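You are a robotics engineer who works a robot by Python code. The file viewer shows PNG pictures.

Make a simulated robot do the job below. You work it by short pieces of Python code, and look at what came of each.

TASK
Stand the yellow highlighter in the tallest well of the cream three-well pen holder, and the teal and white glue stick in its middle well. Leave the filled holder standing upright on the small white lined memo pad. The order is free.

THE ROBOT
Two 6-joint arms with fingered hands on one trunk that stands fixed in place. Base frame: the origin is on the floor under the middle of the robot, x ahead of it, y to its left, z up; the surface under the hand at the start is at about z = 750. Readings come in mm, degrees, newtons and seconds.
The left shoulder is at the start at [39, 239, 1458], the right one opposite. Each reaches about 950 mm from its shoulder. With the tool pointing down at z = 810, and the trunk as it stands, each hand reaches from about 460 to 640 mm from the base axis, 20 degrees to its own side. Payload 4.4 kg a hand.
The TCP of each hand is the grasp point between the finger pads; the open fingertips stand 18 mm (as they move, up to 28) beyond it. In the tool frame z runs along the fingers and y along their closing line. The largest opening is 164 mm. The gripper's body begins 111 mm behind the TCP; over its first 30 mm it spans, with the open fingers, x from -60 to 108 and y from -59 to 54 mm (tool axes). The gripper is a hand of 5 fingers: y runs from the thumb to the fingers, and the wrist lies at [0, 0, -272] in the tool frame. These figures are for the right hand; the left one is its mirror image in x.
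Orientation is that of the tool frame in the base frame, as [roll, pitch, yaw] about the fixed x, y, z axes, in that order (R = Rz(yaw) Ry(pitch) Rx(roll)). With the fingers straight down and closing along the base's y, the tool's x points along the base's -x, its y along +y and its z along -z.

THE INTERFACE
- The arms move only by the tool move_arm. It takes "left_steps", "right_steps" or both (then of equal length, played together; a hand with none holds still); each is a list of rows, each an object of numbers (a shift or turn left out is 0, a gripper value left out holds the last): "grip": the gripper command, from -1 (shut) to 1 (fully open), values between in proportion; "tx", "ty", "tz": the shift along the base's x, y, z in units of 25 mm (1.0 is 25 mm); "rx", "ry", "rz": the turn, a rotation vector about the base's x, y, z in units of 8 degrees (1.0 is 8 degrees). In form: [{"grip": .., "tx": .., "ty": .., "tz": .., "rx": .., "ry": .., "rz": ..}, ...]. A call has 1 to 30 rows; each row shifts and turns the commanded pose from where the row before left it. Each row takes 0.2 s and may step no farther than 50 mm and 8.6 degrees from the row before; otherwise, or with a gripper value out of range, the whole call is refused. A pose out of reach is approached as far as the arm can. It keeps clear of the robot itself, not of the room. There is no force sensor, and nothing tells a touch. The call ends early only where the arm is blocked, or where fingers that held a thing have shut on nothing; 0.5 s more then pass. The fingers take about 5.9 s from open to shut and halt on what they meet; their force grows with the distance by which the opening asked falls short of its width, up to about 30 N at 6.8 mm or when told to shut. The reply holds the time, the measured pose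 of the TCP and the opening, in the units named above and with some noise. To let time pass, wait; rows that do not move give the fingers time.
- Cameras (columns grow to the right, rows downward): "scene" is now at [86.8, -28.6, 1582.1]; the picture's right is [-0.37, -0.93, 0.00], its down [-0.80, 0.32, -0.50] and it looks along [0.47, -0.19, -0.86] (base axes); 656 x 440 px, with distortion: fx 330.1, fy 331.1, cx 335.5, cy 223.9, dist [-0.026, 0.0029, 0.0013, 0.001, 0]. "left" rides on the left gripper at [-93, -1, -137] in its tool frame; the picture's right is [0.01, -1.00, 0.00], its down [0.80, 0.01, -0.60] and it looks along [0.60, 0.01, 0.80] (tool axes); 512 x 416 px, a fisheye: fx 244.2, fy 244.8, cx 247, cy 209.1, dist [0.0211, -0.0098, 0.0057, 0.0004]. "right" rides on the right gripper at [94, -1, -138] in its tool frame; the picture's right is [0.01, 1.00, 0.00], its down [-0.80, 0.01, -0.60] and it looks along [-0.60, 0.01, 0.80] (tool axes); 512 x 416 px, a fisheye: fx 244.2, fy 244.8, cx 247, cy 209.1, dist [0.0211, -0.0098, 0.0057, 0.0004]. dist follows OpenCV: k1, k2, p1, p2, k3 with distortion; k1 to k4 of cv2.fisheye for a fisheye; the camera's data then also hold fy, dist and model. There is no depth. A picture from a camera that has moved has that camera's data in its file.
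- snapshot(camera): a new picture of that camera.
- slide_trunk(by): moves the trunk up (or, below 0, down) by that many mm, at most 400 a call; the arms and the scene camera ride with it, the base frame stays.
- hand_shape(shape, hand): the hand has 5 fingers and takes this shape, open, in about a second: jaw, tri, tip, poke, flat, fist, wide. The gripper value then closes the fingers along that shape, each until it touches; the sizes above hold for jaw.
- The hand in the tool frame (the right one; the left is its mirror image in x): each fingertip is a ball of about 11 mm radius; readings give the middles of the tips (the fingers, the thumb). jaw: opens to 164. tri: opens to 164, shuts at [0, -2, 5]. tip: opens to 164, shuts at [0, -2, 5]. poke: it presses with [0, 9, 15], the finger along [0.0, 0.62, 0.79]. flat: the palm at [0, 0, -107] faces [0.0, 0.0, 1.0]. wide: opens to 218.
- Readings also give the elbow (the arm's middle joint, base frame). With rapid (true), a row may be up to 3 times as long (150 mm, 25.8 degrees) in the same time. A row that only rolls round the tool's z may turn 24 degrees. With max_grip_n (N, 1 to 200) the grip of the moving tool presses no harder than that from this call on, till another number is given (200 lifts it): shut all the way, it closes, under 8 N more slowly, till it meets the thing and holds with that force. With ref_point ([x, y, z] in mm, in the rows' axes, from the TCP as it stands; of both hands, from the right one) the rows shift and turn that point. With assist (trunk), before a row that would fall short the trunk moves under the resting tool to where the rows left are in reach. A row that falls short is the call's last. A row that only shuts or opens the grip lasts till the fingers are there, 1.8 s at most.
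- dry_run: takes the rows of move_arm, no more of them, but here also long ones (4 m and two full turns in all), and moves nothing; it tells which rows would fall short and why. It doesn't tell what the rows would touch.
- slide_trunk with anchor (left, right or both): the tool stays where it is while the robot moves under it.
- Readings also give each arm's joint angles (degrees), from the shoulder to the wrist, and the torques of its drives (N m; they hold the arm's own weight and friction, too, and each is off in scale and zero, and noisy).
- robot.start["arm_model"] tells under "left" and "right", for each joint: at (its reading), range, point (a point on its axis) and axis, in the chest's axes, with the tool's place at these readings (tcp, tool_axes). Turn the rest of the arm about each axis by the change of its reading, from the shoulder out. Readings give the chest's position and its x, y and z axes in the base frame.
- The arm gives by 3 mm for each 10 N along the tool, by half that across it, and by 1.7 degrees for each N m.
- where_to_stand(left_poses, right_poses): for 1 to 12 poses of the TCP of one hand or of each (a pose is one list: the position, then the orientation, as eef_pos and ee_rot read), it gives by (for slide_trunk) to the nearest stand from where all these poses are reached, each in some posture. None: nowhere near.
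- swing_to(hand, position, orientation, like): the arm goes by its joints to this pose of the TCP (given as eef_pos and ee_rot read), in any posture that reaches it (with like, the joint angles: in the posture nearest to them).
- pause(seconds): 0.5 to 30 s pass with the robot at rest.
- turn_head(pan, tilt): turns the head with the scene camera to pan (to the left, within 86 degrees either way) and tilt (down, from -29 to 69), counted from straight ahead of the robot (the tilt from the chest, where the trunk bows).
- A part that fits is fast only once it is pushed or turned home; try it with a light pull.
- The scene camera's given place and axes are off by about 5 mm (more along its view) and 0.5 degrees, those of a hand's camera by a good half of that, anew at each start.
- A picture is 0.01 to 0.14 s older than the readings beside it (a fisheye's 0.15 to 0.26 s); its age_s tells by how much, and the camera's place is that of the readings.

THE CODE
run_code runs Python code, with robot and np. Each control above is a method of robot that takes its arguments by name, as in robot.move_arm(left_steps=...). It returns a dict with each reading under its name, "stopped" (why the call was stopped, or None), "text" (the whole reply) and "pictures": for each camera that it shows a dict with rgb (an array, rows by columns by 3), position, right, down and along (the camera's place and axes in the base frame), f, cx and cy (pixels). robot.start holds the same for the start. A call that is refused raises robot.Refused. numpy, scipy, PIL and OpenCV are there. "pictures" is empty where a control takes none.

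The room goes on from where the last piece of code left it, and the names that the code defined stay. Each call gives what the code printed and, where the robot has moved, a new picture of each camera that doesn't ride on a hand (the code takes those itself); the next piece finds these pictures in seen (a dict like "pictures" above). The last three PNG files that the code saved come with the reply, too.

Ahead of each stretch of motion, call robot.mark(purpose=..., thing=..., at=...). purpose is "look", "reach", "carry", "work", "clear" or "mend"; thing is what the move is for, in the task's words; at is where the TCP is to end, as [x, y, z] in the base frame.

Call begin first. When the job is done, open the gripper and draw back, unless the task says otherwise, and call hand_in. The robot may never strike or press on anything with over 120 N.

Request:
begin()

```text
The code runs in /workdir/runs/start0.
clock: 0.0
left_eef_pos: [673.1, 79.5, 1072.7]
left_ee_rot: [180.0, -0.2, -179.8]
left_grip_width: 164.1
left_shape: jaw
left_fingertips: [[-43.0, 93.1, 6.5], [-13.1, 92.3, 5.9], [13.5, 93.5, 5.5], [43.0, 92.9, 6.0], [-0.5, -97.7, 3.1]]
left_joint angles: [62.5, -0.2, 0.0, 44.9, 8.8, -103.4, 107.8]
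left_joint torques: [29.96, 4.99, 1.34, 9.76, -0.26, -0.42, 0.18]
left_elbow: [356.2, 173.1, 1302.1]
right_eef_pos: [573.7, -359.1, 1057.0]
right_ee_rot: [-179.9, 0.0, -180.0]
right_grip_width: 163.9
right_shape: jaw
right_fingertips: [[42.9, 93.6, 6.7], [13.8, 92.5, 7.0], [-13.7, 92.7, 6.9], [-43.5, 93.4, 7.3], [0.0, -96.4, 4.0]]
right_joint angles: [35.4, 27.3, 0.0, 81.4, 28.3, -115.8, -83.1]
right_joint torques: [21.37, 10.65, -0.65, 8.29, 0.24, -0.03, -0.09]
right_elbow: [258.2, -382.1, 1216.1]
trunk travel left (down, up): [-698.0, 43.0]
chest position: [11.8, -2.8, 1445.1]
chest axes: [[1.0, -0.0002, -0.0083], [0.0002, 1.0, 0.0019], [0.0083, -0.0019, 1.0]]
head pan, tilt: [-21.8, 59.4]
at 0 s; pictures: scene
```

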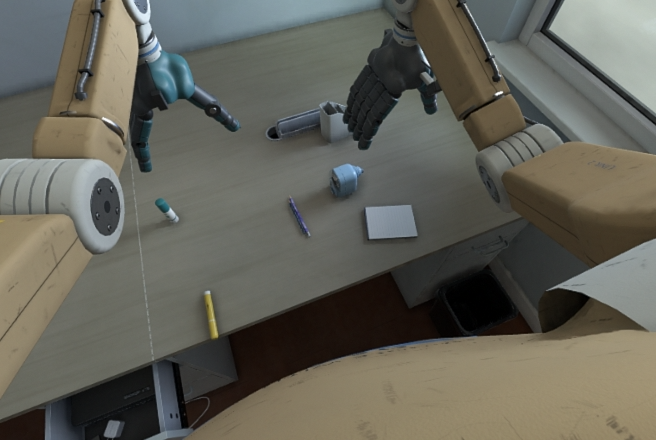

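```python
import cv2, json
from PIL import Image
print(robot.start.keys())
print(robot.start['text'])
print(json.dumps(robot.start['arm_model'], default=lambda o: o.tolist() if hasattr(o,'tolist') else str(o)))
def save(p,name,scale=2,box=None):
    im=Image.fromarray(p['rgb'])
    if box: im=im.crop(box)
    im=im.resize((int(im.width*scale),int(im.height*scale)),Image.LANCZOS)
    im.save(name)
P0={}
for c in ['scene','left','right']:
    r=robot.snapshot(camera=c)
    P0[c]=r['pictures'][c]
    print({k:v for k,v in P0[c].items() if k!='rgb'})
    save(P0[c],c+'.png',2)
```

```text
dict_keys(['stopped', 'text', 'clock', 'left_eef_pos', 'left_ee_rot', 'left_grip_width', 'left_shape', 'left_fingertips', 'left_joint angles', 'left_joint torques', 'left_elbow', 'right_eef_pos', 'right_ee_rot', 'right_grip_width', 'right_shape', 'right_fingertips', 'right_joint angles', 'right_joint torques', 'right_elbow', 'trunk travel left (down, up)', 'chest position', 'chest axes', 'head pan, tilt', 'pictures', 'arm_model'])
clock: 0.0
left_eef_pos: [673.1, 79.5, 1072.7]
left_ee_rot: [180.0, -0.2, -179.8]
left_grip_width: 164.1
left_shape: jaw
left_fingertips: [[-43.0, 93.1, 6.5], [-13.1, 92.3, 5.9], [13.5, 93.5, 5.5], [43.0, 92.9, 6.0], [-0.5, -97.7, 3.1]]
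left_joint angles: [62.5, -0.2, 0.0, 44.9, 8.8, -103.4, 107.8]
left_joint torques: [29.96, 4.99, 1.34, 9.76, -0.26, -0.42, 0.18]
left_elbow: [356.2, 173.1, 1302.1]
right_eef_pos: [573.7, -359.1, 1057.0]
right_ee_rot: [-179.9, 0.0, -180.0]
right_grip_width: 163.9
right_shape: jaw
right_fingertips: [[42.9, 93.6, 6.7], [13.8, 92.5, 7.0], [-13.7, 92.7, 6.9], [-43.5, 93.4, 7.3], [0.0, -96.4, 4.0]]
right_joint angles: [35.4, 27.3, 0.0, 81.4, 28.3, -115.8, -83.1]
right_joint torques: [21.37, 10.65, -0.65, 8.29, 0.24, -0.03, -0.09]
right_elbow: [258.2, -382.1, 1216.1]
trunk travel left (down, up): [-698.0, 43.0]
chest position: [11.8, -2.8, 1445.1]
chest axes: [[1.0, -0.0002, -0.0083], [0.0002, 1.0, 0.0019], [0.0083, -0.0019, 1.0]]
head pan, tilt: [-21.8, 59.4]
{"left": {"at": [62.52, -0.21, 0.0, 44.92, 8.83, -103.36, 107.85], "range": [[-66.0, 170.0], [-23.0, 147.0], [0.0, 0.0], [2.0, 144.0], [-164.0, 164.0], [-115.0, 115.0], [-172.0, 172.0]], "point": [[8.7, 173.1, 0.8], [27.4, 241.7, 11.8], [117.7, 225.1, -41.5], [342.2, 178.4, -139.5], [447.3, 149.8, -143.3], [652.2, 84.4, -88.8], [653.0, 84.2, -143.8]], "axis": [[0.0023, -0.9559, -0.2937], [0.4548, -0.2606, 0.8516], [0.0, 0.0, 0.0], [-0.2641, -0.9527, -0.1505], [-0.9234, 0.2948, -0.2458], [-0.3037, -0.9528, -0.0017], [-0.0149, 0.003, 0.9999]], "slides": [false, false, false, false, false, false, false], "tcp": [656.3, 83.6, -360.7], "tool_axes": [[-0.9999, -0.0029, -0.0149], [-0.0028, 1.0, -0.003], [0.0149, -0.003, -0.9999]]}, "right": {"at": [35.44, 27.26, 0.0, 81.42, 28.26, -115.81, -83.14], "range": [[-66.0, 170.0], [-23.0, 147.0], [0.0, 0.0], [2.0, 144.0], [-164.0, 164.0], [-115.0, 115.0], [-172.0, 172.0]], "point": [[8.7, -167.7, 1.5], [21.0, -238.5, 5.5], [82.1, -281.5, -69.8], [249.8, -376.6, -228.1], [356.4, -378.2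, -205.5], [553.3, -353.8, -106.1], [554.1, -354.0, -161.1]], "axis": [[-0.0023, -0.9548, 0.2973], [-0.8103, -0.1724, -0.5601], [0.0, 0.0, 0.0], [-0.1048, -0.8977, 0.4279], [0.8873, 0.11, 0.4479], [0.1204, -0.9927, 0.0053], [0.0145, -0.0036, -0.9999]], "slides": [false, false, false, false, false, false, false], "tcp": [557.2, -354.8, -378.1], "tool_axes": [[-0.9999, -0.0009, -0.0145], [-0.0009, 1.0, -0.0036], [0.0145, -0.0036, -0.9999]]}}
{'position': array([  86.8,  -28.6, 1582.1]), 'right': array([-0.3712, -0.9285,  0.0012]), 'down': array([-0.8034,  0.3206, -0.5017]), 'along': array([ 0.4655, -0.1872, -0.865 ]), 'f': 330.1, 'cx': 335.5, 'cy': 223.9, 'fy': 331.1, 'dist': array([-0.026 ,  0.0029,  0.0013,  0.001 ,  0.    ]), 'model': 'radial', 'age_s': 0.043}
{'position': array([ 765.9,   77.7, 1208.4]), 'right': array([-0.0105, -1.    , -0.0023]), 'down': array([-0.8001,  0.0071,  0.5998]), 'along': array([-0.5998,  0.0082, -0.8001]), 'f': 244.2, 'cx': 247.0, 'cy': 209.1, 'fy': 244.8, 'dist': array([ 0.0211, -0.0098,  0.0057,  0.0004]), 'model': 'fisheye', 'age_s': 0.233}
{'position': array([ 480.3, -360.1, 1193.7]), 'right': array([-1.150e-02,  9.999e-01,  6.000e-04]), 'down': array([0.8011, 0.0088, 0.5986]), 'along': array([ 0.5986,  0.0073, -0.801 ]), 'f': 244.2, 'cx': 247.0, 'cy': 209.1, 'fy': 244.8, 'dist': array([ 0.0211, -0.0098,  0.0057,  0.0004]), 'model': 'fisheye', 'age_s': 0.241}
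at 0 s; pictures: scene.png, left.png, right.png
```

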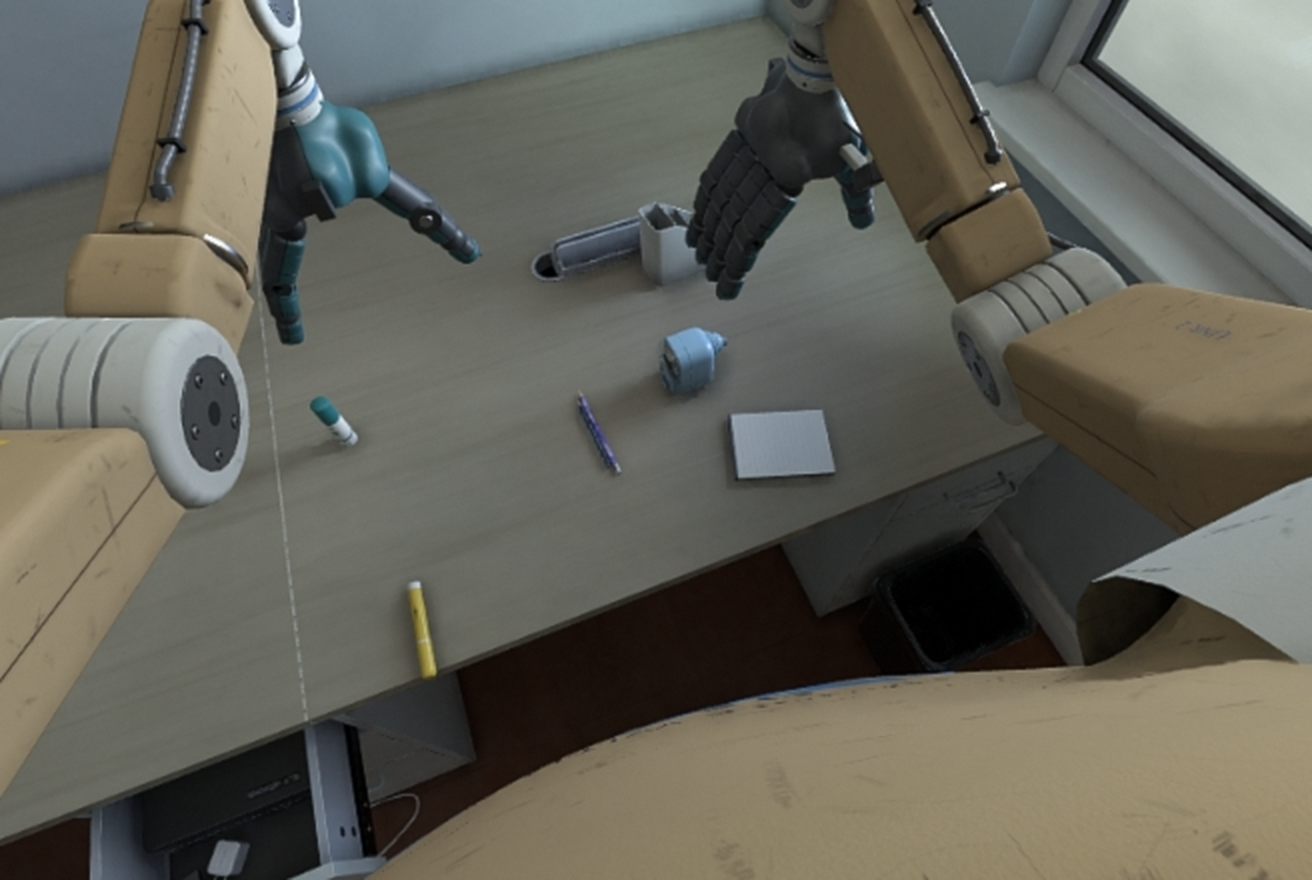

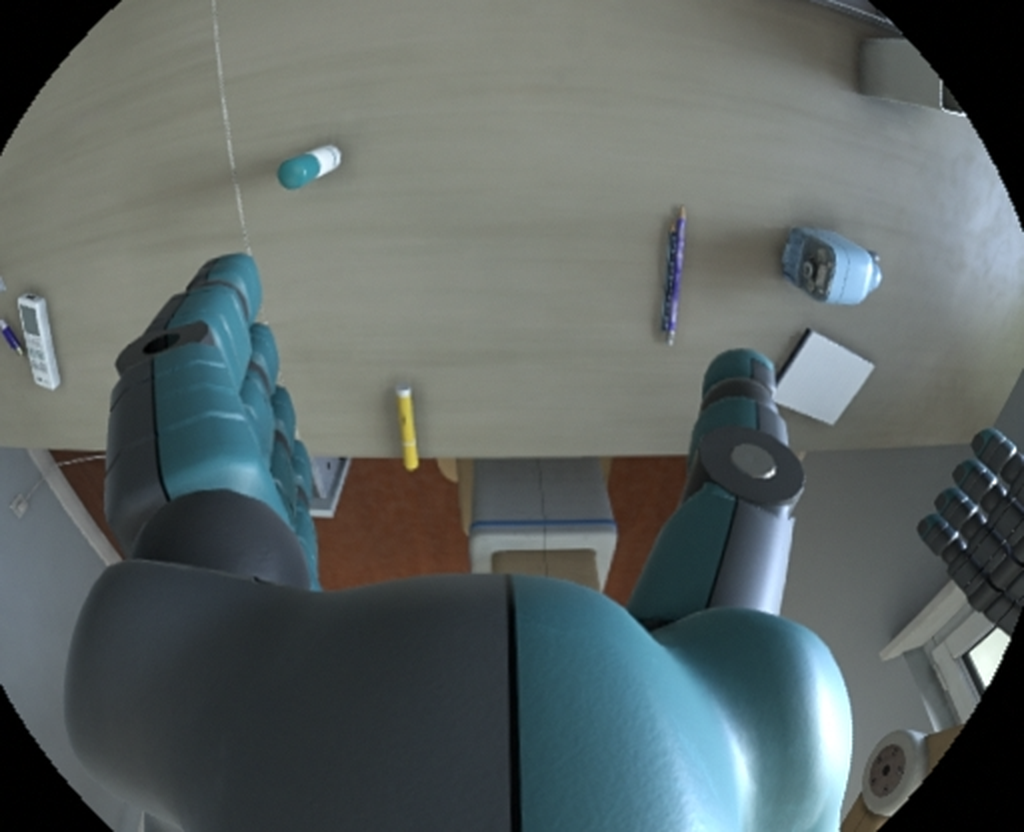

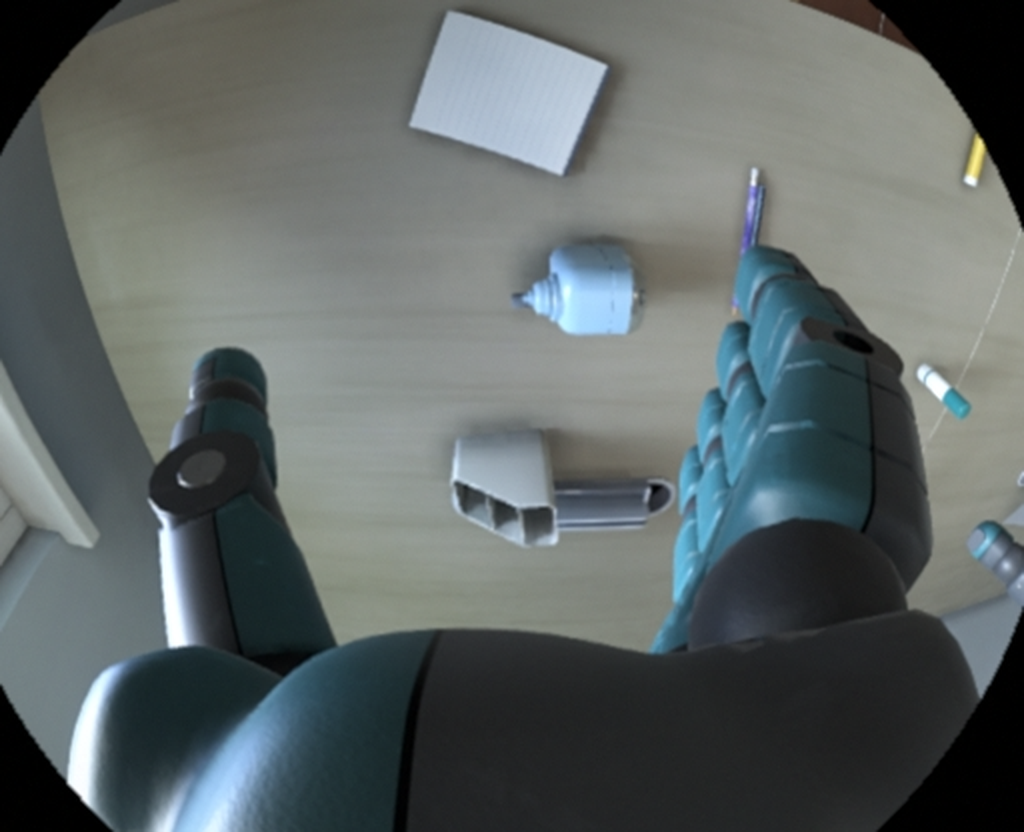

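```python
from scipy.spatial.transform import Rotation as Rot
def Kof(p): return np.array([[p['f'],0,p['cx']],[0,p.get('fy',p['f']),p['cy']],[0,0,1.]])
def Rof(p): return np.stack([p['right'],p['down'],p['along']],1)
def ray(p,uv):
    a=np.array(uv,float).reshape(-1,1,2)
    if p['model']=='fisheye': n=cv2.fisheye.undistortPoints(a,Kof(p),np.array(p['dist'],float))
    else: n=cv2.undistortPoints(a,Kof(p),np.array(p['dist'],float))
    n=n.reshape(-1,2); d=np.c_[n,np.ones(len(n))]@Rof(p).T
    d/=np.linalg.norm(d,axis=1,keepdims=True)
    return d if np.ndim(uv)>1 else d[0]
def onz(p,uv,z):
    d=ray(p,uv); o=np.array(p['position'])
    return o+d*((z-o[2])/d[...,2])[...,None] if np.ndim(uv)>1 else o+d*(z-o[2])/d[2]
def proj(p,X):
    X=np.array(X,float).reshape(-1,3); c=(X-p['position'])@Rof(p)
    if p['model']=='fisheye':
        r=np.hypot(c[:,0],c[:,1]); th=np.arctan2(r,c[:,2]); k=p['dist']
        td=th*(1+k[0]*th**2+k[1]*th**4+k[2]*th**6+k[3]*th**8)
        s=td/np.maximum(r,1e-9)
        return np.c_[p['f']*c[:,0]*s+p['cx'],p['fy']*c[:,1]*s+p['cy']]
    uv,_=cv2.projectPoints(c.reshape(-1,1,3),np.zeros(3),np.zeros(3),Kof(p),np.array(p['dist'],float))
    return uv.reshape(-1,2)
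def tri(obs):
    A=np.zeros((3,3));b=np.zeros(3)
    for p,uv in obs:
        d=ray(p,uv);M=np.eye(3)-np.outer(d,d);A+=M;b+=M@p['position']
    X=np.linalg.solve(A,b)
    return X,[np.round(proj(p,X)[0]-uv,1) for p,uv in obs]
from PIL import ImageDraw
def crop(p,box,scale,name=None,step=10,pts=None,lines=None,gain=1.0):
    a=np.clip(p['rgb'].astype(float)*gain,0,255).astype(np.uint8)
    im=Image.fromarray(a).crop(box); im=im.resize((im.width*scale,im.height*scale),Image.BICUBIC)
    d=ImageDraw.Draw(im)
    T=lambda u,v:((u-box[0]+.5)*scale,(v-box[1]+.5)*scale)
    for u in range((box[0]//step+1)*step,box[2],step):
        x=T(u,0)[0]; d.line([(x,0),(x,6)],fill=(255,255,0)); d.text((x-8,7),str(u),fill=(255,255,0))
    for v in range((box[1]//step+1)*step,box[3],step):
        y=T(0,v)[1]; d.line([(0,y),(6,y)],fill=(255,255,0)); d.text((8,y-5),str(v),fill=(255,255,0))
    if pts is not None:
        for u,v in pts:
            x,y=T(u,v); d.ellipse([x-2,y-2,x+2,y+2],fill=(255,0,0))
    if lines is not None:
        for L in lines: d.line([T(u,v) for u,v in L],fill=(255,0,0))
    if name: im.save(name)
    return im
np.set_printoptions(precision=1,suppress=True)
crop(P0['scene'],(255,85,375,155),10,'a.png',gain=1.4)
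crop(P0['right'],(215,200,345,290),10,'b.png',gain=1.2)
crop(P0['left'],(400,0,512,80),10,'c.png',gain=1.3)
```

```text
at 0 s; pictures: a.png, b.png, c.png
```

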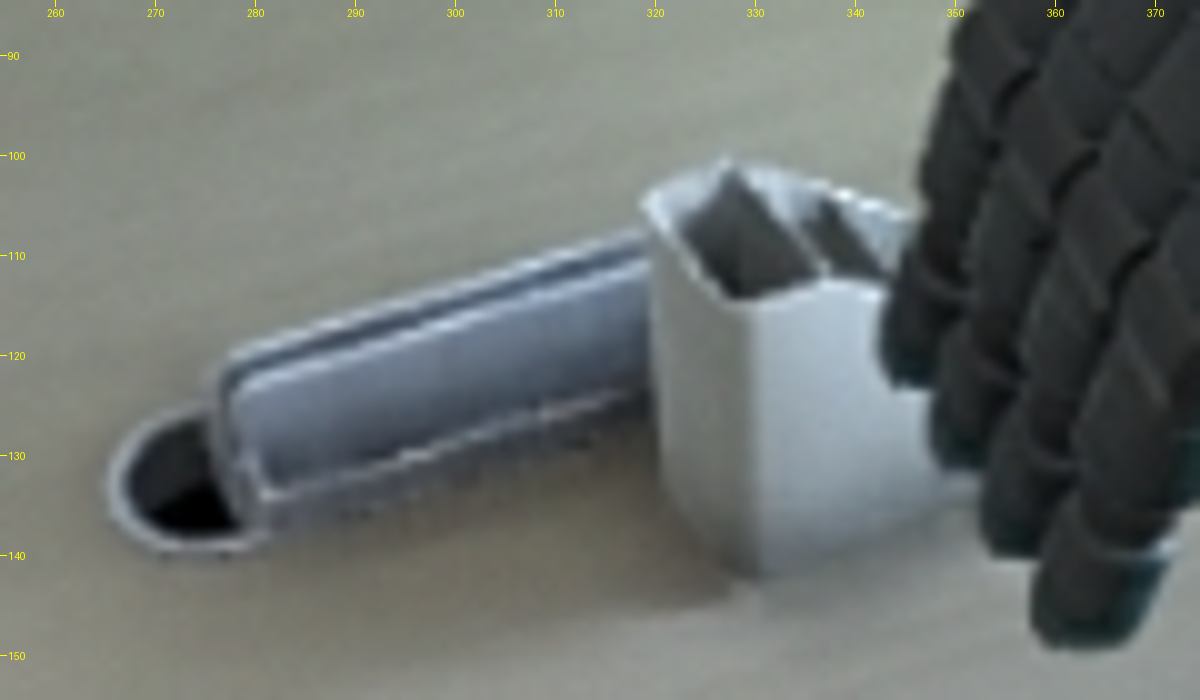

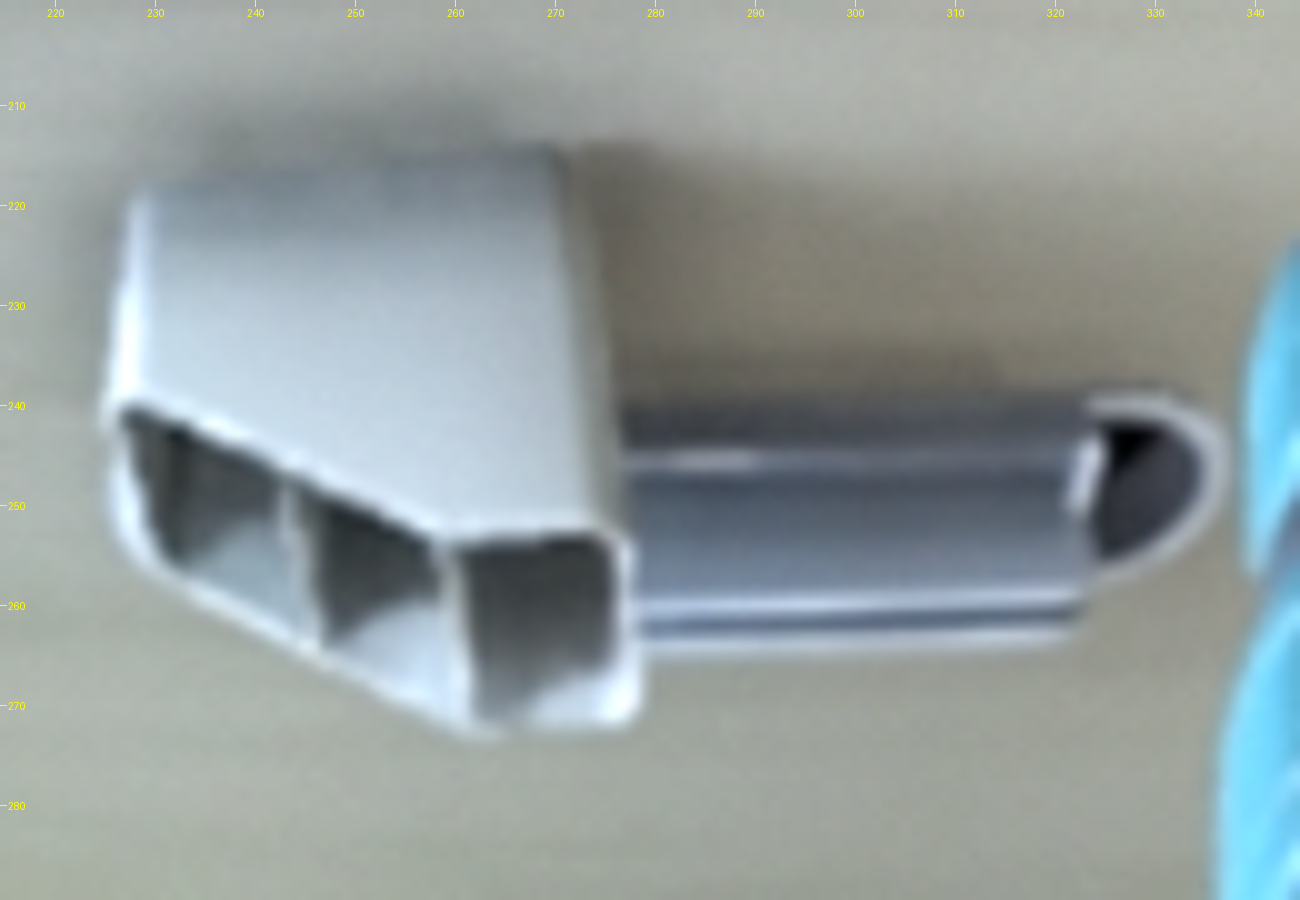

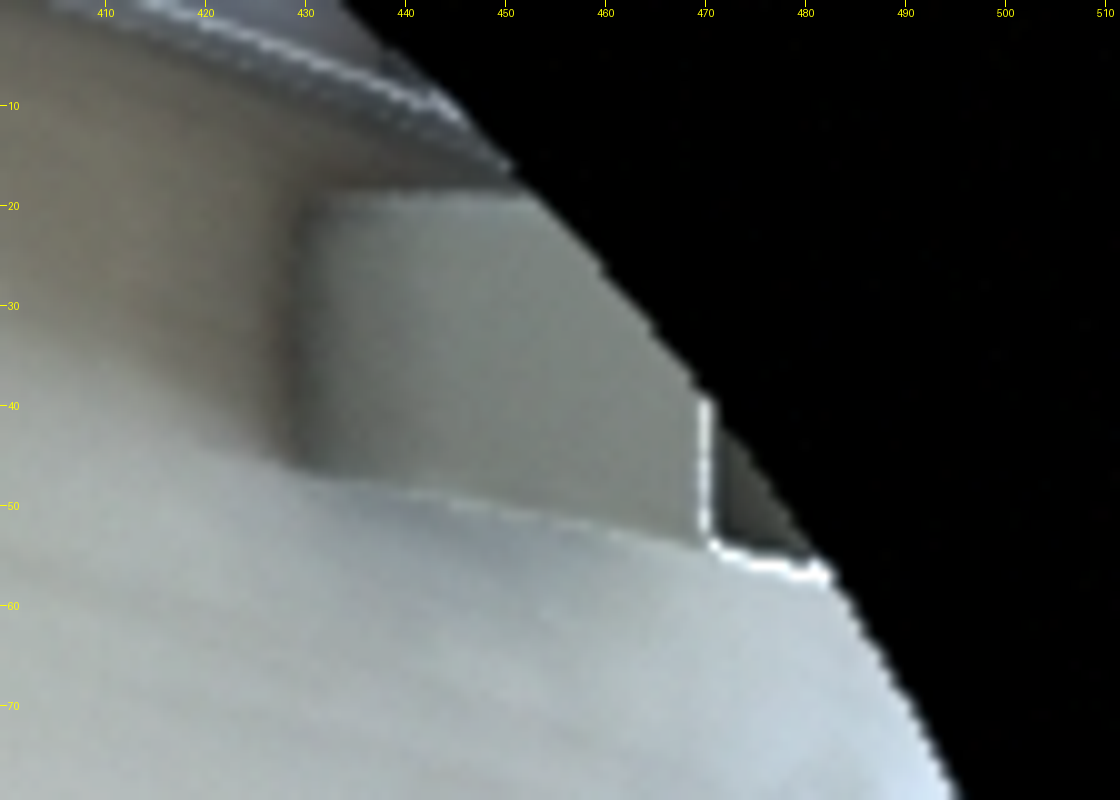

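```python
def side(ims,name):
    W=sum(i.width for i in ims)+10*len(ims);H=max(i.height for i in ims)
    o=Image.new('RGB',(W,H));x=0
    for i in ims:o.paste(i,(x,0));x+=i.width+10
    o.save(name)
side([crop(P0['scene'],(145,188,190,232),10,gain=1.3),crop(P0['left'],(132,60,180,104),10,gain=1.2),crop(P0['right'],(450,175,495,218),10)],'a.png')
side([crop(P0['scene'],(190,282,230,347),11,gain=1.3),crop(P0['left'],(185,182,225,247),11,gain=1.2),crop(P0['right'],(470,55,505,105),11)],'b.png')
side([crop(P0['scene'],(355,195,425,250),7,gain=1.3),crop(P0['left'],(380,155,445,220),7,gain=1.2),crop(P0['right'],(195,0,315,95),6)],'c.png')
```

```text
at 0 s; pictures: a.png, b.png, c.png
```

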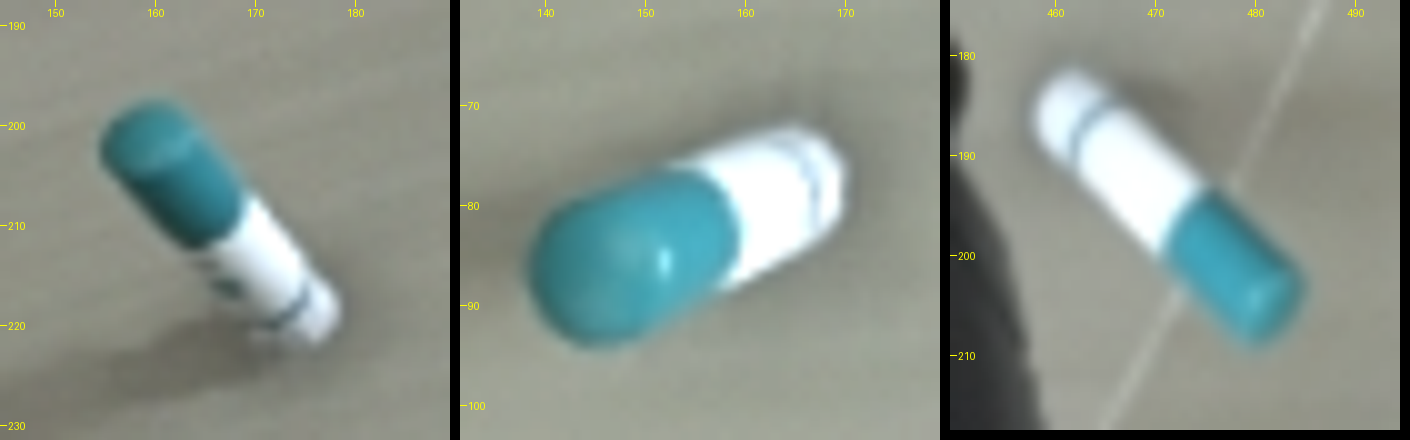

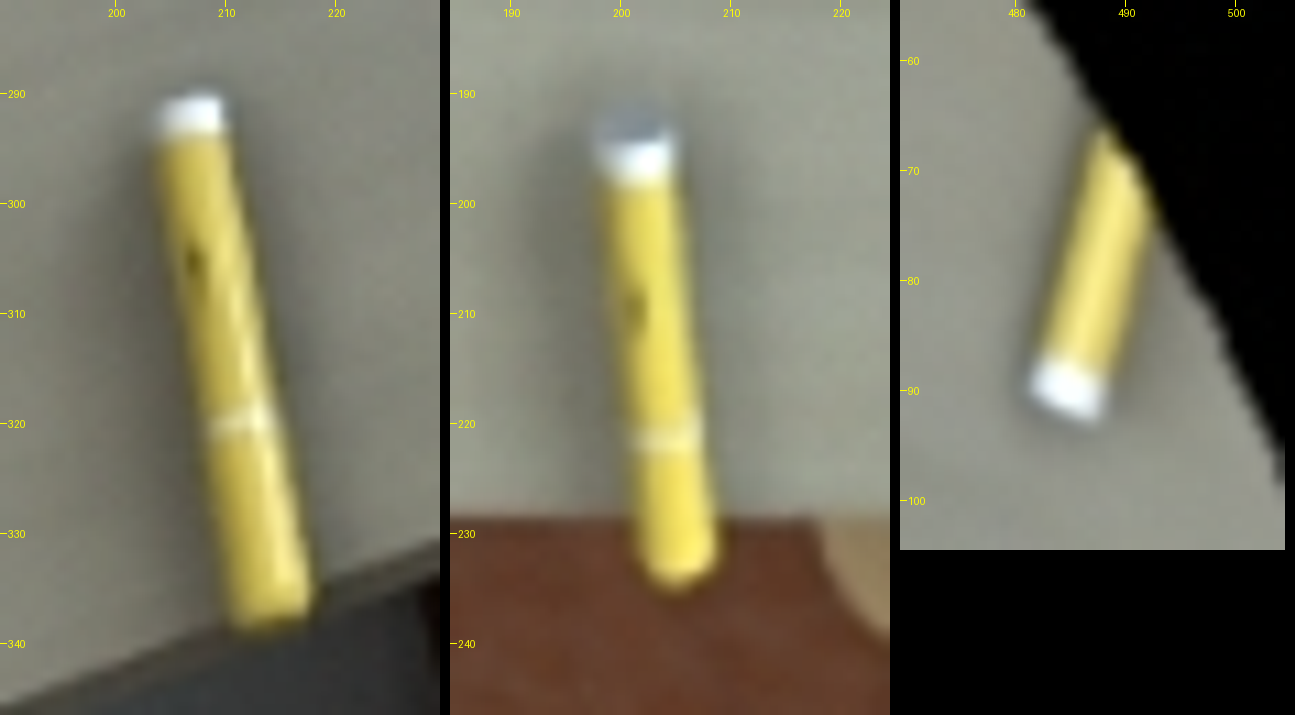

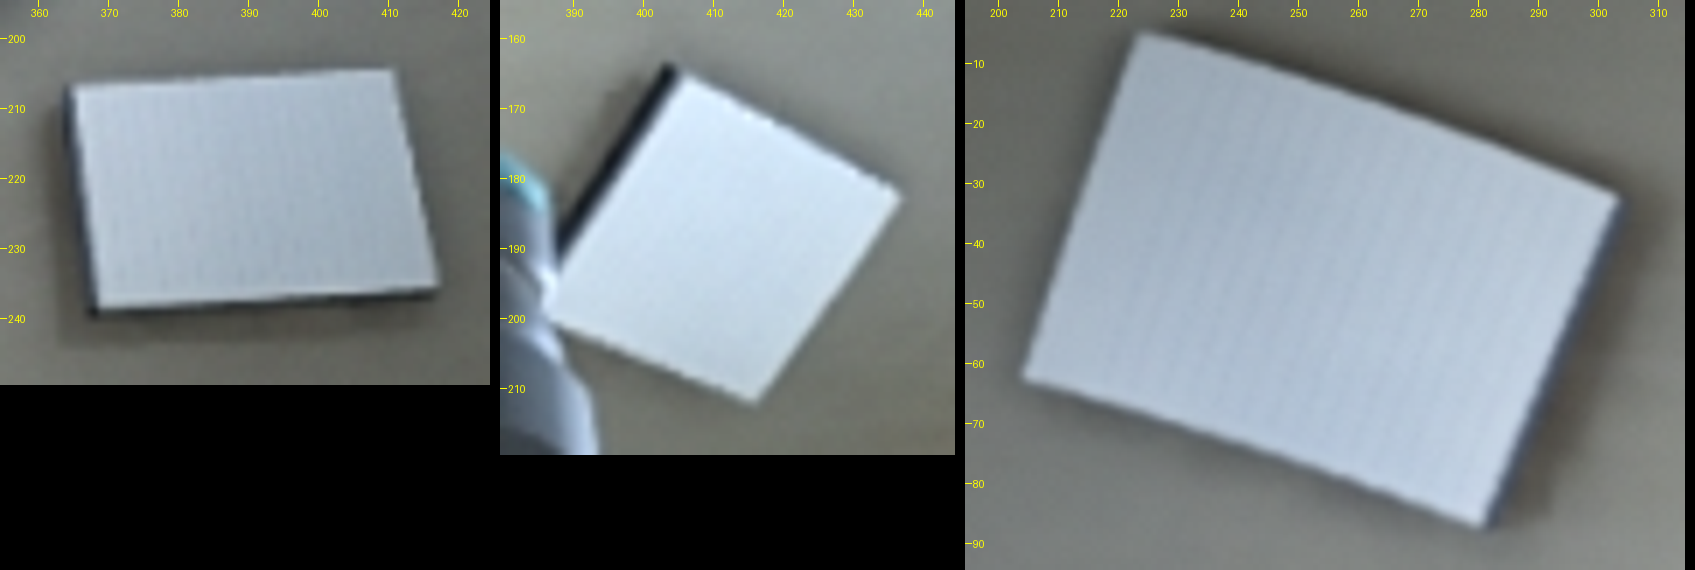

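```python
S,L,R_=P0['scene'],P0['left'],P0['right']
pts={
'glue_top':[(S,(159.3,201.3)),(L,(145.3,86.8)),(R_,(481.5,205.5))],
'glue_bot':[(S,(174.5,218.3)),(L,(164.5,77.7)),(R_,(461,185))],
'hl_white':[(S,(206.7,290.8)),(L,(201.2,193.3)),(R_,(484.3,91.5))],
'hl_cap':[(S,(214,337.7)),(L,(205.2,232.6))],
'pad_FL':[(S,(364.8,206.8)),(L,(405.7,164.7)),(R_,(280.7,87.5))],
'pad_FR':[(S,(410.6,204.3)),(L,(437,182.5)),(R_,(203.8,62.3))],
'pad_NR':[(S,(417,235.4)),(L,(416,212.4)),(R_,(223.4,4.7))],
'pad_NL':[(S,(368.3,238.6)),(R_,(303.4,32))],
'hold_top_NL':[(S,(328,114.5)),(L,(470,54.5)),(R_,(276.5,252.3))],
'hold_bot_NL':[(S,(330,142.3)),(L,(429.5,46.5)),(R_,(270.5,214.3))],
'hold_top_FL':[(S,(318.8,104.6)),(R_,(278,271.7))],
'hold_top_N1':[(S,(337.3,112.3)),(L,(482,57)),(R_,(259.3,253))],
'hold_top_F1':[(S,(327.3,100.6)),(R_,(261,272.7))],
}
for k,v in pts.items(): print(k,*tri(v))
print('desk edge',onz(S,[(100,376),(200,341),(300,304),(400,267),(500,225)],750))
print('sharpener',tri([(S,(345,175)),(L,(422,135)),(R_,(297,147))]))
print('pencil',onz(S,[(290,196),(309,236)],753))
print('slot',onz(R_,[(277,239),(337,246)],750), tri([(S,(278,120)),(R_,(321.5,263))]),tri([(S,(265,133)),(R_,(337,246))]))
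```

```text
glue_top [722.7 229.7 848.9] [array([-0.6,  0.3]), array([0.5, 1.2]), array([-0.6,  0.8])]
glue_bot [723.2 228.1 756.3] [array([-0.8,  0.7]), array([0.8, 1.6]), array([-0.9,  1.4])]
hl_white [467.1 182.  758.9] [array([-1.6,  1. ]), array([1. , 2.4]), array([-2. ,  1.8])]
hl_cap [347.9 188.3 749.2] [array([-0.9,  0.3]), array([ 0.8, -0.1])]
pad_FL [ 548.6 -302.2  752.4] [array([-1.9,  2.8]), array([2.7, 1.2]), array([-1.4,  2.5])]
pad_FR [ 504.2 -434.4  751.6] [array([-1.4,  3.3]), array([2.7, 1. ]), array([-0.4,  2.9])]
pad_NR [ 404.1 -399.9  753.7] [array([-1.7,  3.3]), array([2.5, 1.5]), array([-0.6,  3.3])]
pad_NL [ 443.7 -270.4  775.1] [array([0.3, 0.1]), array([0.3, 0.3])]
hold_top_NL [ 829.  -298.5  869.7] [array([-0.9,  3.4]), array([ 4.6, -0.8]), array([-0.,  1.])]
hold_bot_NL [ 831.  -301.9  747.4] [array([-1.4,  2.9]), array([ 3.9, -0.4]), array([-0.4,  1. ])]
hold_top_FL [ 881.7 -291.3  877.5] [array([0.1, 1. ]), array([-0.2,  1.5])]
hold_top_N1 [ 833.6 -332.   866.8] [array([-0.6,  2.5]), array([ 3.1, -0.5]), array([-0.1,  0.9])]
hold_top_F1 [ 897.6 -325.8  868.6] [array([0.1, 1.4]), array([-0.3,  2. ])]
desk edge [[ 359.4  453.8  750. ]
 [ 352.3  219.4  750. ]
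 [ 349.   -36.6  750. ]
 [ 344.8 -321.1  750. ]
 [ 353.2 -654.4  750. ]]
sharpener (array([ 642.5, -276. ,  806.2]), [array([-1.9,  2.6]), array([1.9, 1.8]), array([-2.4,  3.2])])
pencil [[ 675.8 -115.4  753. ]
 [ 524.1 -123.3  753. ]]
slot [[ 905.  -279.3  750. ]
 [ 933.7 -110.7  750. ]] (array([ 943.4, -166.1,  804.7]), [array([0.3, 1.1]), array([-0.1,  1.5])]) (array([ 934.2, -114.1,  764.3]), [array([1.1, 3.1]), array([0.2, 4. ])])
at 0 s; pictures: none, as the robot has not moved
```

```python
from scipy.optimize import least_squares
AM=robot.start['arm_model']
CH0=np.array(robot.start['chest position']); CA=np.array(robot.start['chest axes']).T
def fk(h,q,chest=CH0,CA_=None,joints=False):
    CA_=CA if CA_ is None else CA_
    m=AM[h]; Rr=np.eye(3); t=np.zeros(3); J=[]
    for i in range(7):
        a=np.array(m['axis'][i]); p=np.array(m['point'][i])
        J.append(chest+CA_@(Rr@p+t))
        if np.linalg.norm(a)<.5: continue
        Ri=Rot.from_rotvec(a/np.linalg.norm(a)*np.radians(q[i]-m['at'][i])).as_matrix()
        t=t+Rr@(p-Ri@p); Rr=Rr@Ri
    pos=chest+CA_@(Rr@np.array(m['tcp'])+t); Rt=CA_@Rr@np.array(m['tool_axes']).T
    return (pos,Rt,np.array(J)) if joints else (pos,Rt)
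for h in ['left','right']:
    p,Rt,J=fk(h,robot.start[h+'_joint angles'],joints=True); print(p,Rot.from_matrix(Rt).as_euler('xyz',degrees=True));print(J)
IDX=[0,1,3,4,5,6]
def ik(h,pos,Rt,q0,dz=0,chest=None):
    m=AM[h]; rg=np.array(m['range'])[IDX]; ch=(CH0+[0,0,dz]) if chest is None else chest
    def f(x):
        q=np.zeros(7);q[IDX]=x;p,Rr=fk(h,q,ch)
        return np.r_[p-pos,300*Rot.from_matrix(Rr@Rt.T).as_rotvec()]
    x0=np.clip(np.array(q0,float)[IDX],rg[:,0]+.01,rg[:,1]-.01)
    s=least_squares(f,x0,bounds=(rg[:,0],rg[:,1]),max_nfev=60)
    q=np.zeros(7);q[IDX]=s.x
    return q,np.linalg.norm(s.fun)
RD=np.diag([-1.,1,-1])
def ori(az,down,roll=0):
    # tool z: azimuth az, 'down' degrees under the horizontal; roll about tool z
    return Rot.from_euler('z',az,degrees=True).as_matrix()@Rot.from_euler('y',-(90-down),degrees=True).as_matrix()@RD@Rot.from_euler('z',roll,degrees=True).as_matrix()
qL0=robot.start['left_joint angles'];qR0=robot.start['right_joint angles']
def allik(h,pos,Rt,dz=0):
    out=[]
    for q5 in (-120,0,120):
        for q6 in (-60,60):
            for q7 in (-100,100):
                q,e=ik(h,np.array(pos,float),Rt,[40,20,0,70,q5,q6,q7],dz)
                if e<1 and not any(np.abs(q-o).max()<2 for o in out): out.append(q)
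    return out
import time
t=time.time()
for dz in (0,-100,-200,-300):
    print('dz',dz)
    for nm,h,pos,Rt in [('hold45','right',[858,-350,800],ori(0,45)),('hold35','right',[858,-350,800],ori(0,35)),('pad45','right',[475,-350,812],ori(0,45)),('pad45-20','right',[475,-350,812],ori(-20,45)),('pad45-50','right',[475,-350,812],ori(-50,45)),
        ('glue45','left',[723,229,835],ori(0,45)),('glue10','left',[723,229,835],ori(0,10)),('ins45','left',[475,-350,890],ori(-50,45)),('ins10','left',[475,-350,890],ori(-50,10)),('ins0','left',[475,-330,900],ori(-50,0)),('hl90','left',[445,183,765],ori(0,90))]:
        q,e=ik(h,np.array(pos,float),Rt,qL0 if h=='left' else qR0,dz); print('  ',nm,q,round(e,1))
print(time.time()-t)
```

```text
[ 664.8   81.8 1078.8] [-180.     0.3 -179.9]
[[  20.5  170.3 1446.2]
 [  39.3  238.9 1457.1]
 [ 129.2  222.4 1403. ]
 [ 352.8  175.9 1303. ]
 [ 457.9  147.3 1298.2]
 [ 663.3   81.8 1350.7]
 [ 663.6   81.8 1295.7]]
[ 565.5 -357.4 1061.4] [-179.9    0.3  180. ]
[[  20.5 -170.5 1446.2]
 [  32.8 -241.3 1450. ]
 [  93.2 -284.3 1374.1]
 [ 259.4 -379.3 1214.2]
 [ 366.2 -381.  1235.8]
 [ 564.  -356.9 1333.4]
 [ 564.3 -357.  1278.4]]
dz 0
   hold45 [  47.8   14.2    0.    10.1   34.7  -12.2 -111.4] 103.4
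   hold35 [  45.5   13.6    0.    10.1   80.1   -4.8 -156.7] 102.3
   pad45 [-12.2  13.1   0.   89.3  18.5 -32.8 -96.9] 0.0
   pad45-20 [-11.2   3.5   0.   90.2 -15.7 -37.3 -62.3] 0.0
   pad45-50 [ -2.5  -5.9   0.   82.  -47.5 -55.  -22.9] 0.0
   glue45 [ 29.8   4.3   0.   43.9  -0.7 -27.8  99.4] 0.0
   glue10 [33.8  2.6  0.  10.1 11.8 35.5 86.9] 21.3
   ins45 [ 53.2 -23.    0.    2.   65.2 -24.8   7.7] 121.2
   ins10 [ 35.9 -23.    0.    2.8 131.5 -42.7 -73. ] 79.4
   ins0 [ 32.2 -23.    0.    4.2 135.5 -50.5 -79.2] 61.7
   hl90 [ 12.5  -4.1   0.   71.   -3.6 -82.9  95. ] 0.0
dz -100
   hold45 [  53.6   16.5    0.    10.1   32.9  -18.6 -108.8] 48.9
   hold35 [  50.7   15.8    0.    10.1   58.3   -8.8 -134. ] 43.4
   pad45 [-14.7  17.5   0.  108.5  16.4 -48.6 -88.4] 0.0
   pad45-20 [-13.2   4.3   0.  109.5 -10.7 -54.2 -68.3] 0.0
   pad45-50 [ -4.6  -8.6   0.  101.5 -42.8 -66.8 -37.9] 0.0
   glue45 [ 25.2   4.8   0.   69.1   0.7 -48.5  97.5] 0.0
   glue10 [17.2  1.9  0.  54.8 24.7  9.5 68.9] 0.0
   ins45 [ 67.1 -23.    0.    2.   51.  -35.5  33.1] 144.6
   ins10 [ 42.5 -23.    0.    2.  131.1 -46.  -67.9] 104.5
   ins0 [ 39.  -23.    0.    2.  136.9 -55.1 -76.3] 81.2
   hl90 [  11.4   -5.4    0.    89.9   -5.1 -100.7   93.4] 0.0
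dz -200
   hold45 [  60.6   19.4    0.    10.1   31.3  -27.7 -106.5] 5.8
   hold35 [  50.1   18.7    0.    25.2   31.4  -21.9 -105.2] 0.0
   pad45 [-13.1  26.2   0.  123.6  18.6 -63.5 -78.1] 0.0
   pad45-20 [-10.2   7.8   0.  124.7  -7.4 -72.4 -69.1] 0.0
   pad45-50 [ -1.5 -10.3   0.  116.2 -41.5 -80.3 -49.5] 0.0
   glue45 [ 27.    6.6   0.   83.9   2.2 -65.   97.9] 0.0
   glue10 [ 12.5   1.6   0.   79.1 -15.1 -11.5 107.3] 0.0
   ins45 [ 83.5 -23.    0.    2.   43.4 -49.   54.1] 158.6
   ins10 [ 50.8 -23.    0.    2.  129.7 -47.1 -60. ] 147.8
   ins0 [ 46.3 -23.    0.    2.  137.2 -57.2 -71.1] 127.2
   hl90 [  14.2   -6.     0.   102.9   -6.1 -115.    92.8] 10.8
dz -300
   hold45 [ 53.5  22.5   0.   41.4  22.5 -51.  -93. ] 0.0
   hold35 [ 45.3  21.8   0.   51.1  21.6 -42.1 -91.2] 0.0
   pad45 [ -7.3  41.9   0.  134.8  26.5 -75.6 -62.8] 0.0
   pad45-20 [ -1.8  16.3   0.  136.2  -1.9 -92.8 -64.6] 0.0
   pad45-50 [  7.2  -8.8   0.  126.9 -42.1 -96.8 -58.7] 0.0
   glue45 [ 32.7   9.7   0.   92.9   4.9 -79.6  99.7] 0.0
   glue10 [ 13.7   2.4   0.   95.1  -6.2 -28.5  98.8] 0.0
   ins45 [ 74.2 -23.    0.   42.   26.7 -78.8  74.3] 157.8
   ins10 [ 32.7 -23.    0.   64.   61.6 -54.3  14.8] 179.0
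   ins0 [ 26.3 -23.    0.   62.9  79.5 -52.6  -6.8] 165.3
   hl90 [  11.2  -23.     0.   117.4  -32.5 -115.    78.4] 72.4
0.7937977313995361
at 0 s; pictures: none, as the robot has not moved
```

```python
def avg(c,n=6):
    rs=[robot.snapshot(camera=c) for _ in range(n)]
    ps=[r['pictures'][c] for r in rs]
    p=dict(ps[0]); p['rgb']=np.mean([q['rgb'] for q in ps],0).round().astype(np.uint8)
    for k in ['position','right','down','along']: p[k]=np.mean([q[k] for q in ps],0)
    p['reads']=[{k:v for k,v in r.items() if k!='pictures'} for r in rs]
    return p
A0={c:avg(c) for c in ['scene','left','right']}
print(A0['left']['reads'][0]['text'])
for c in A0: print(c,A0[c]['position'],A0[c]['along']*100)
side([crop(A0['scene'],(280,150,375,245),7,gain=1.3),crop(A0['left'],(320,95,450,180),7,gain=1.2)],'a.png')
crop(A0['right'],(245,75,395,180),8,'b.png')
crop(A0['right'],(215,205,290,280),14,'c.png',step=5)
```

```text
taken
scene [  86.8  -28.6 1582.1] [ 46.6 -18.7 -86.5]
left [ 765.9   77.7 1208.4] [-60.    0.8 -80. ]
right [ 480.3 -360.1 1193.7] [ 59.9   0.7 -80.1]
at 0 s; pictures: a.png, b.png, c.png
```

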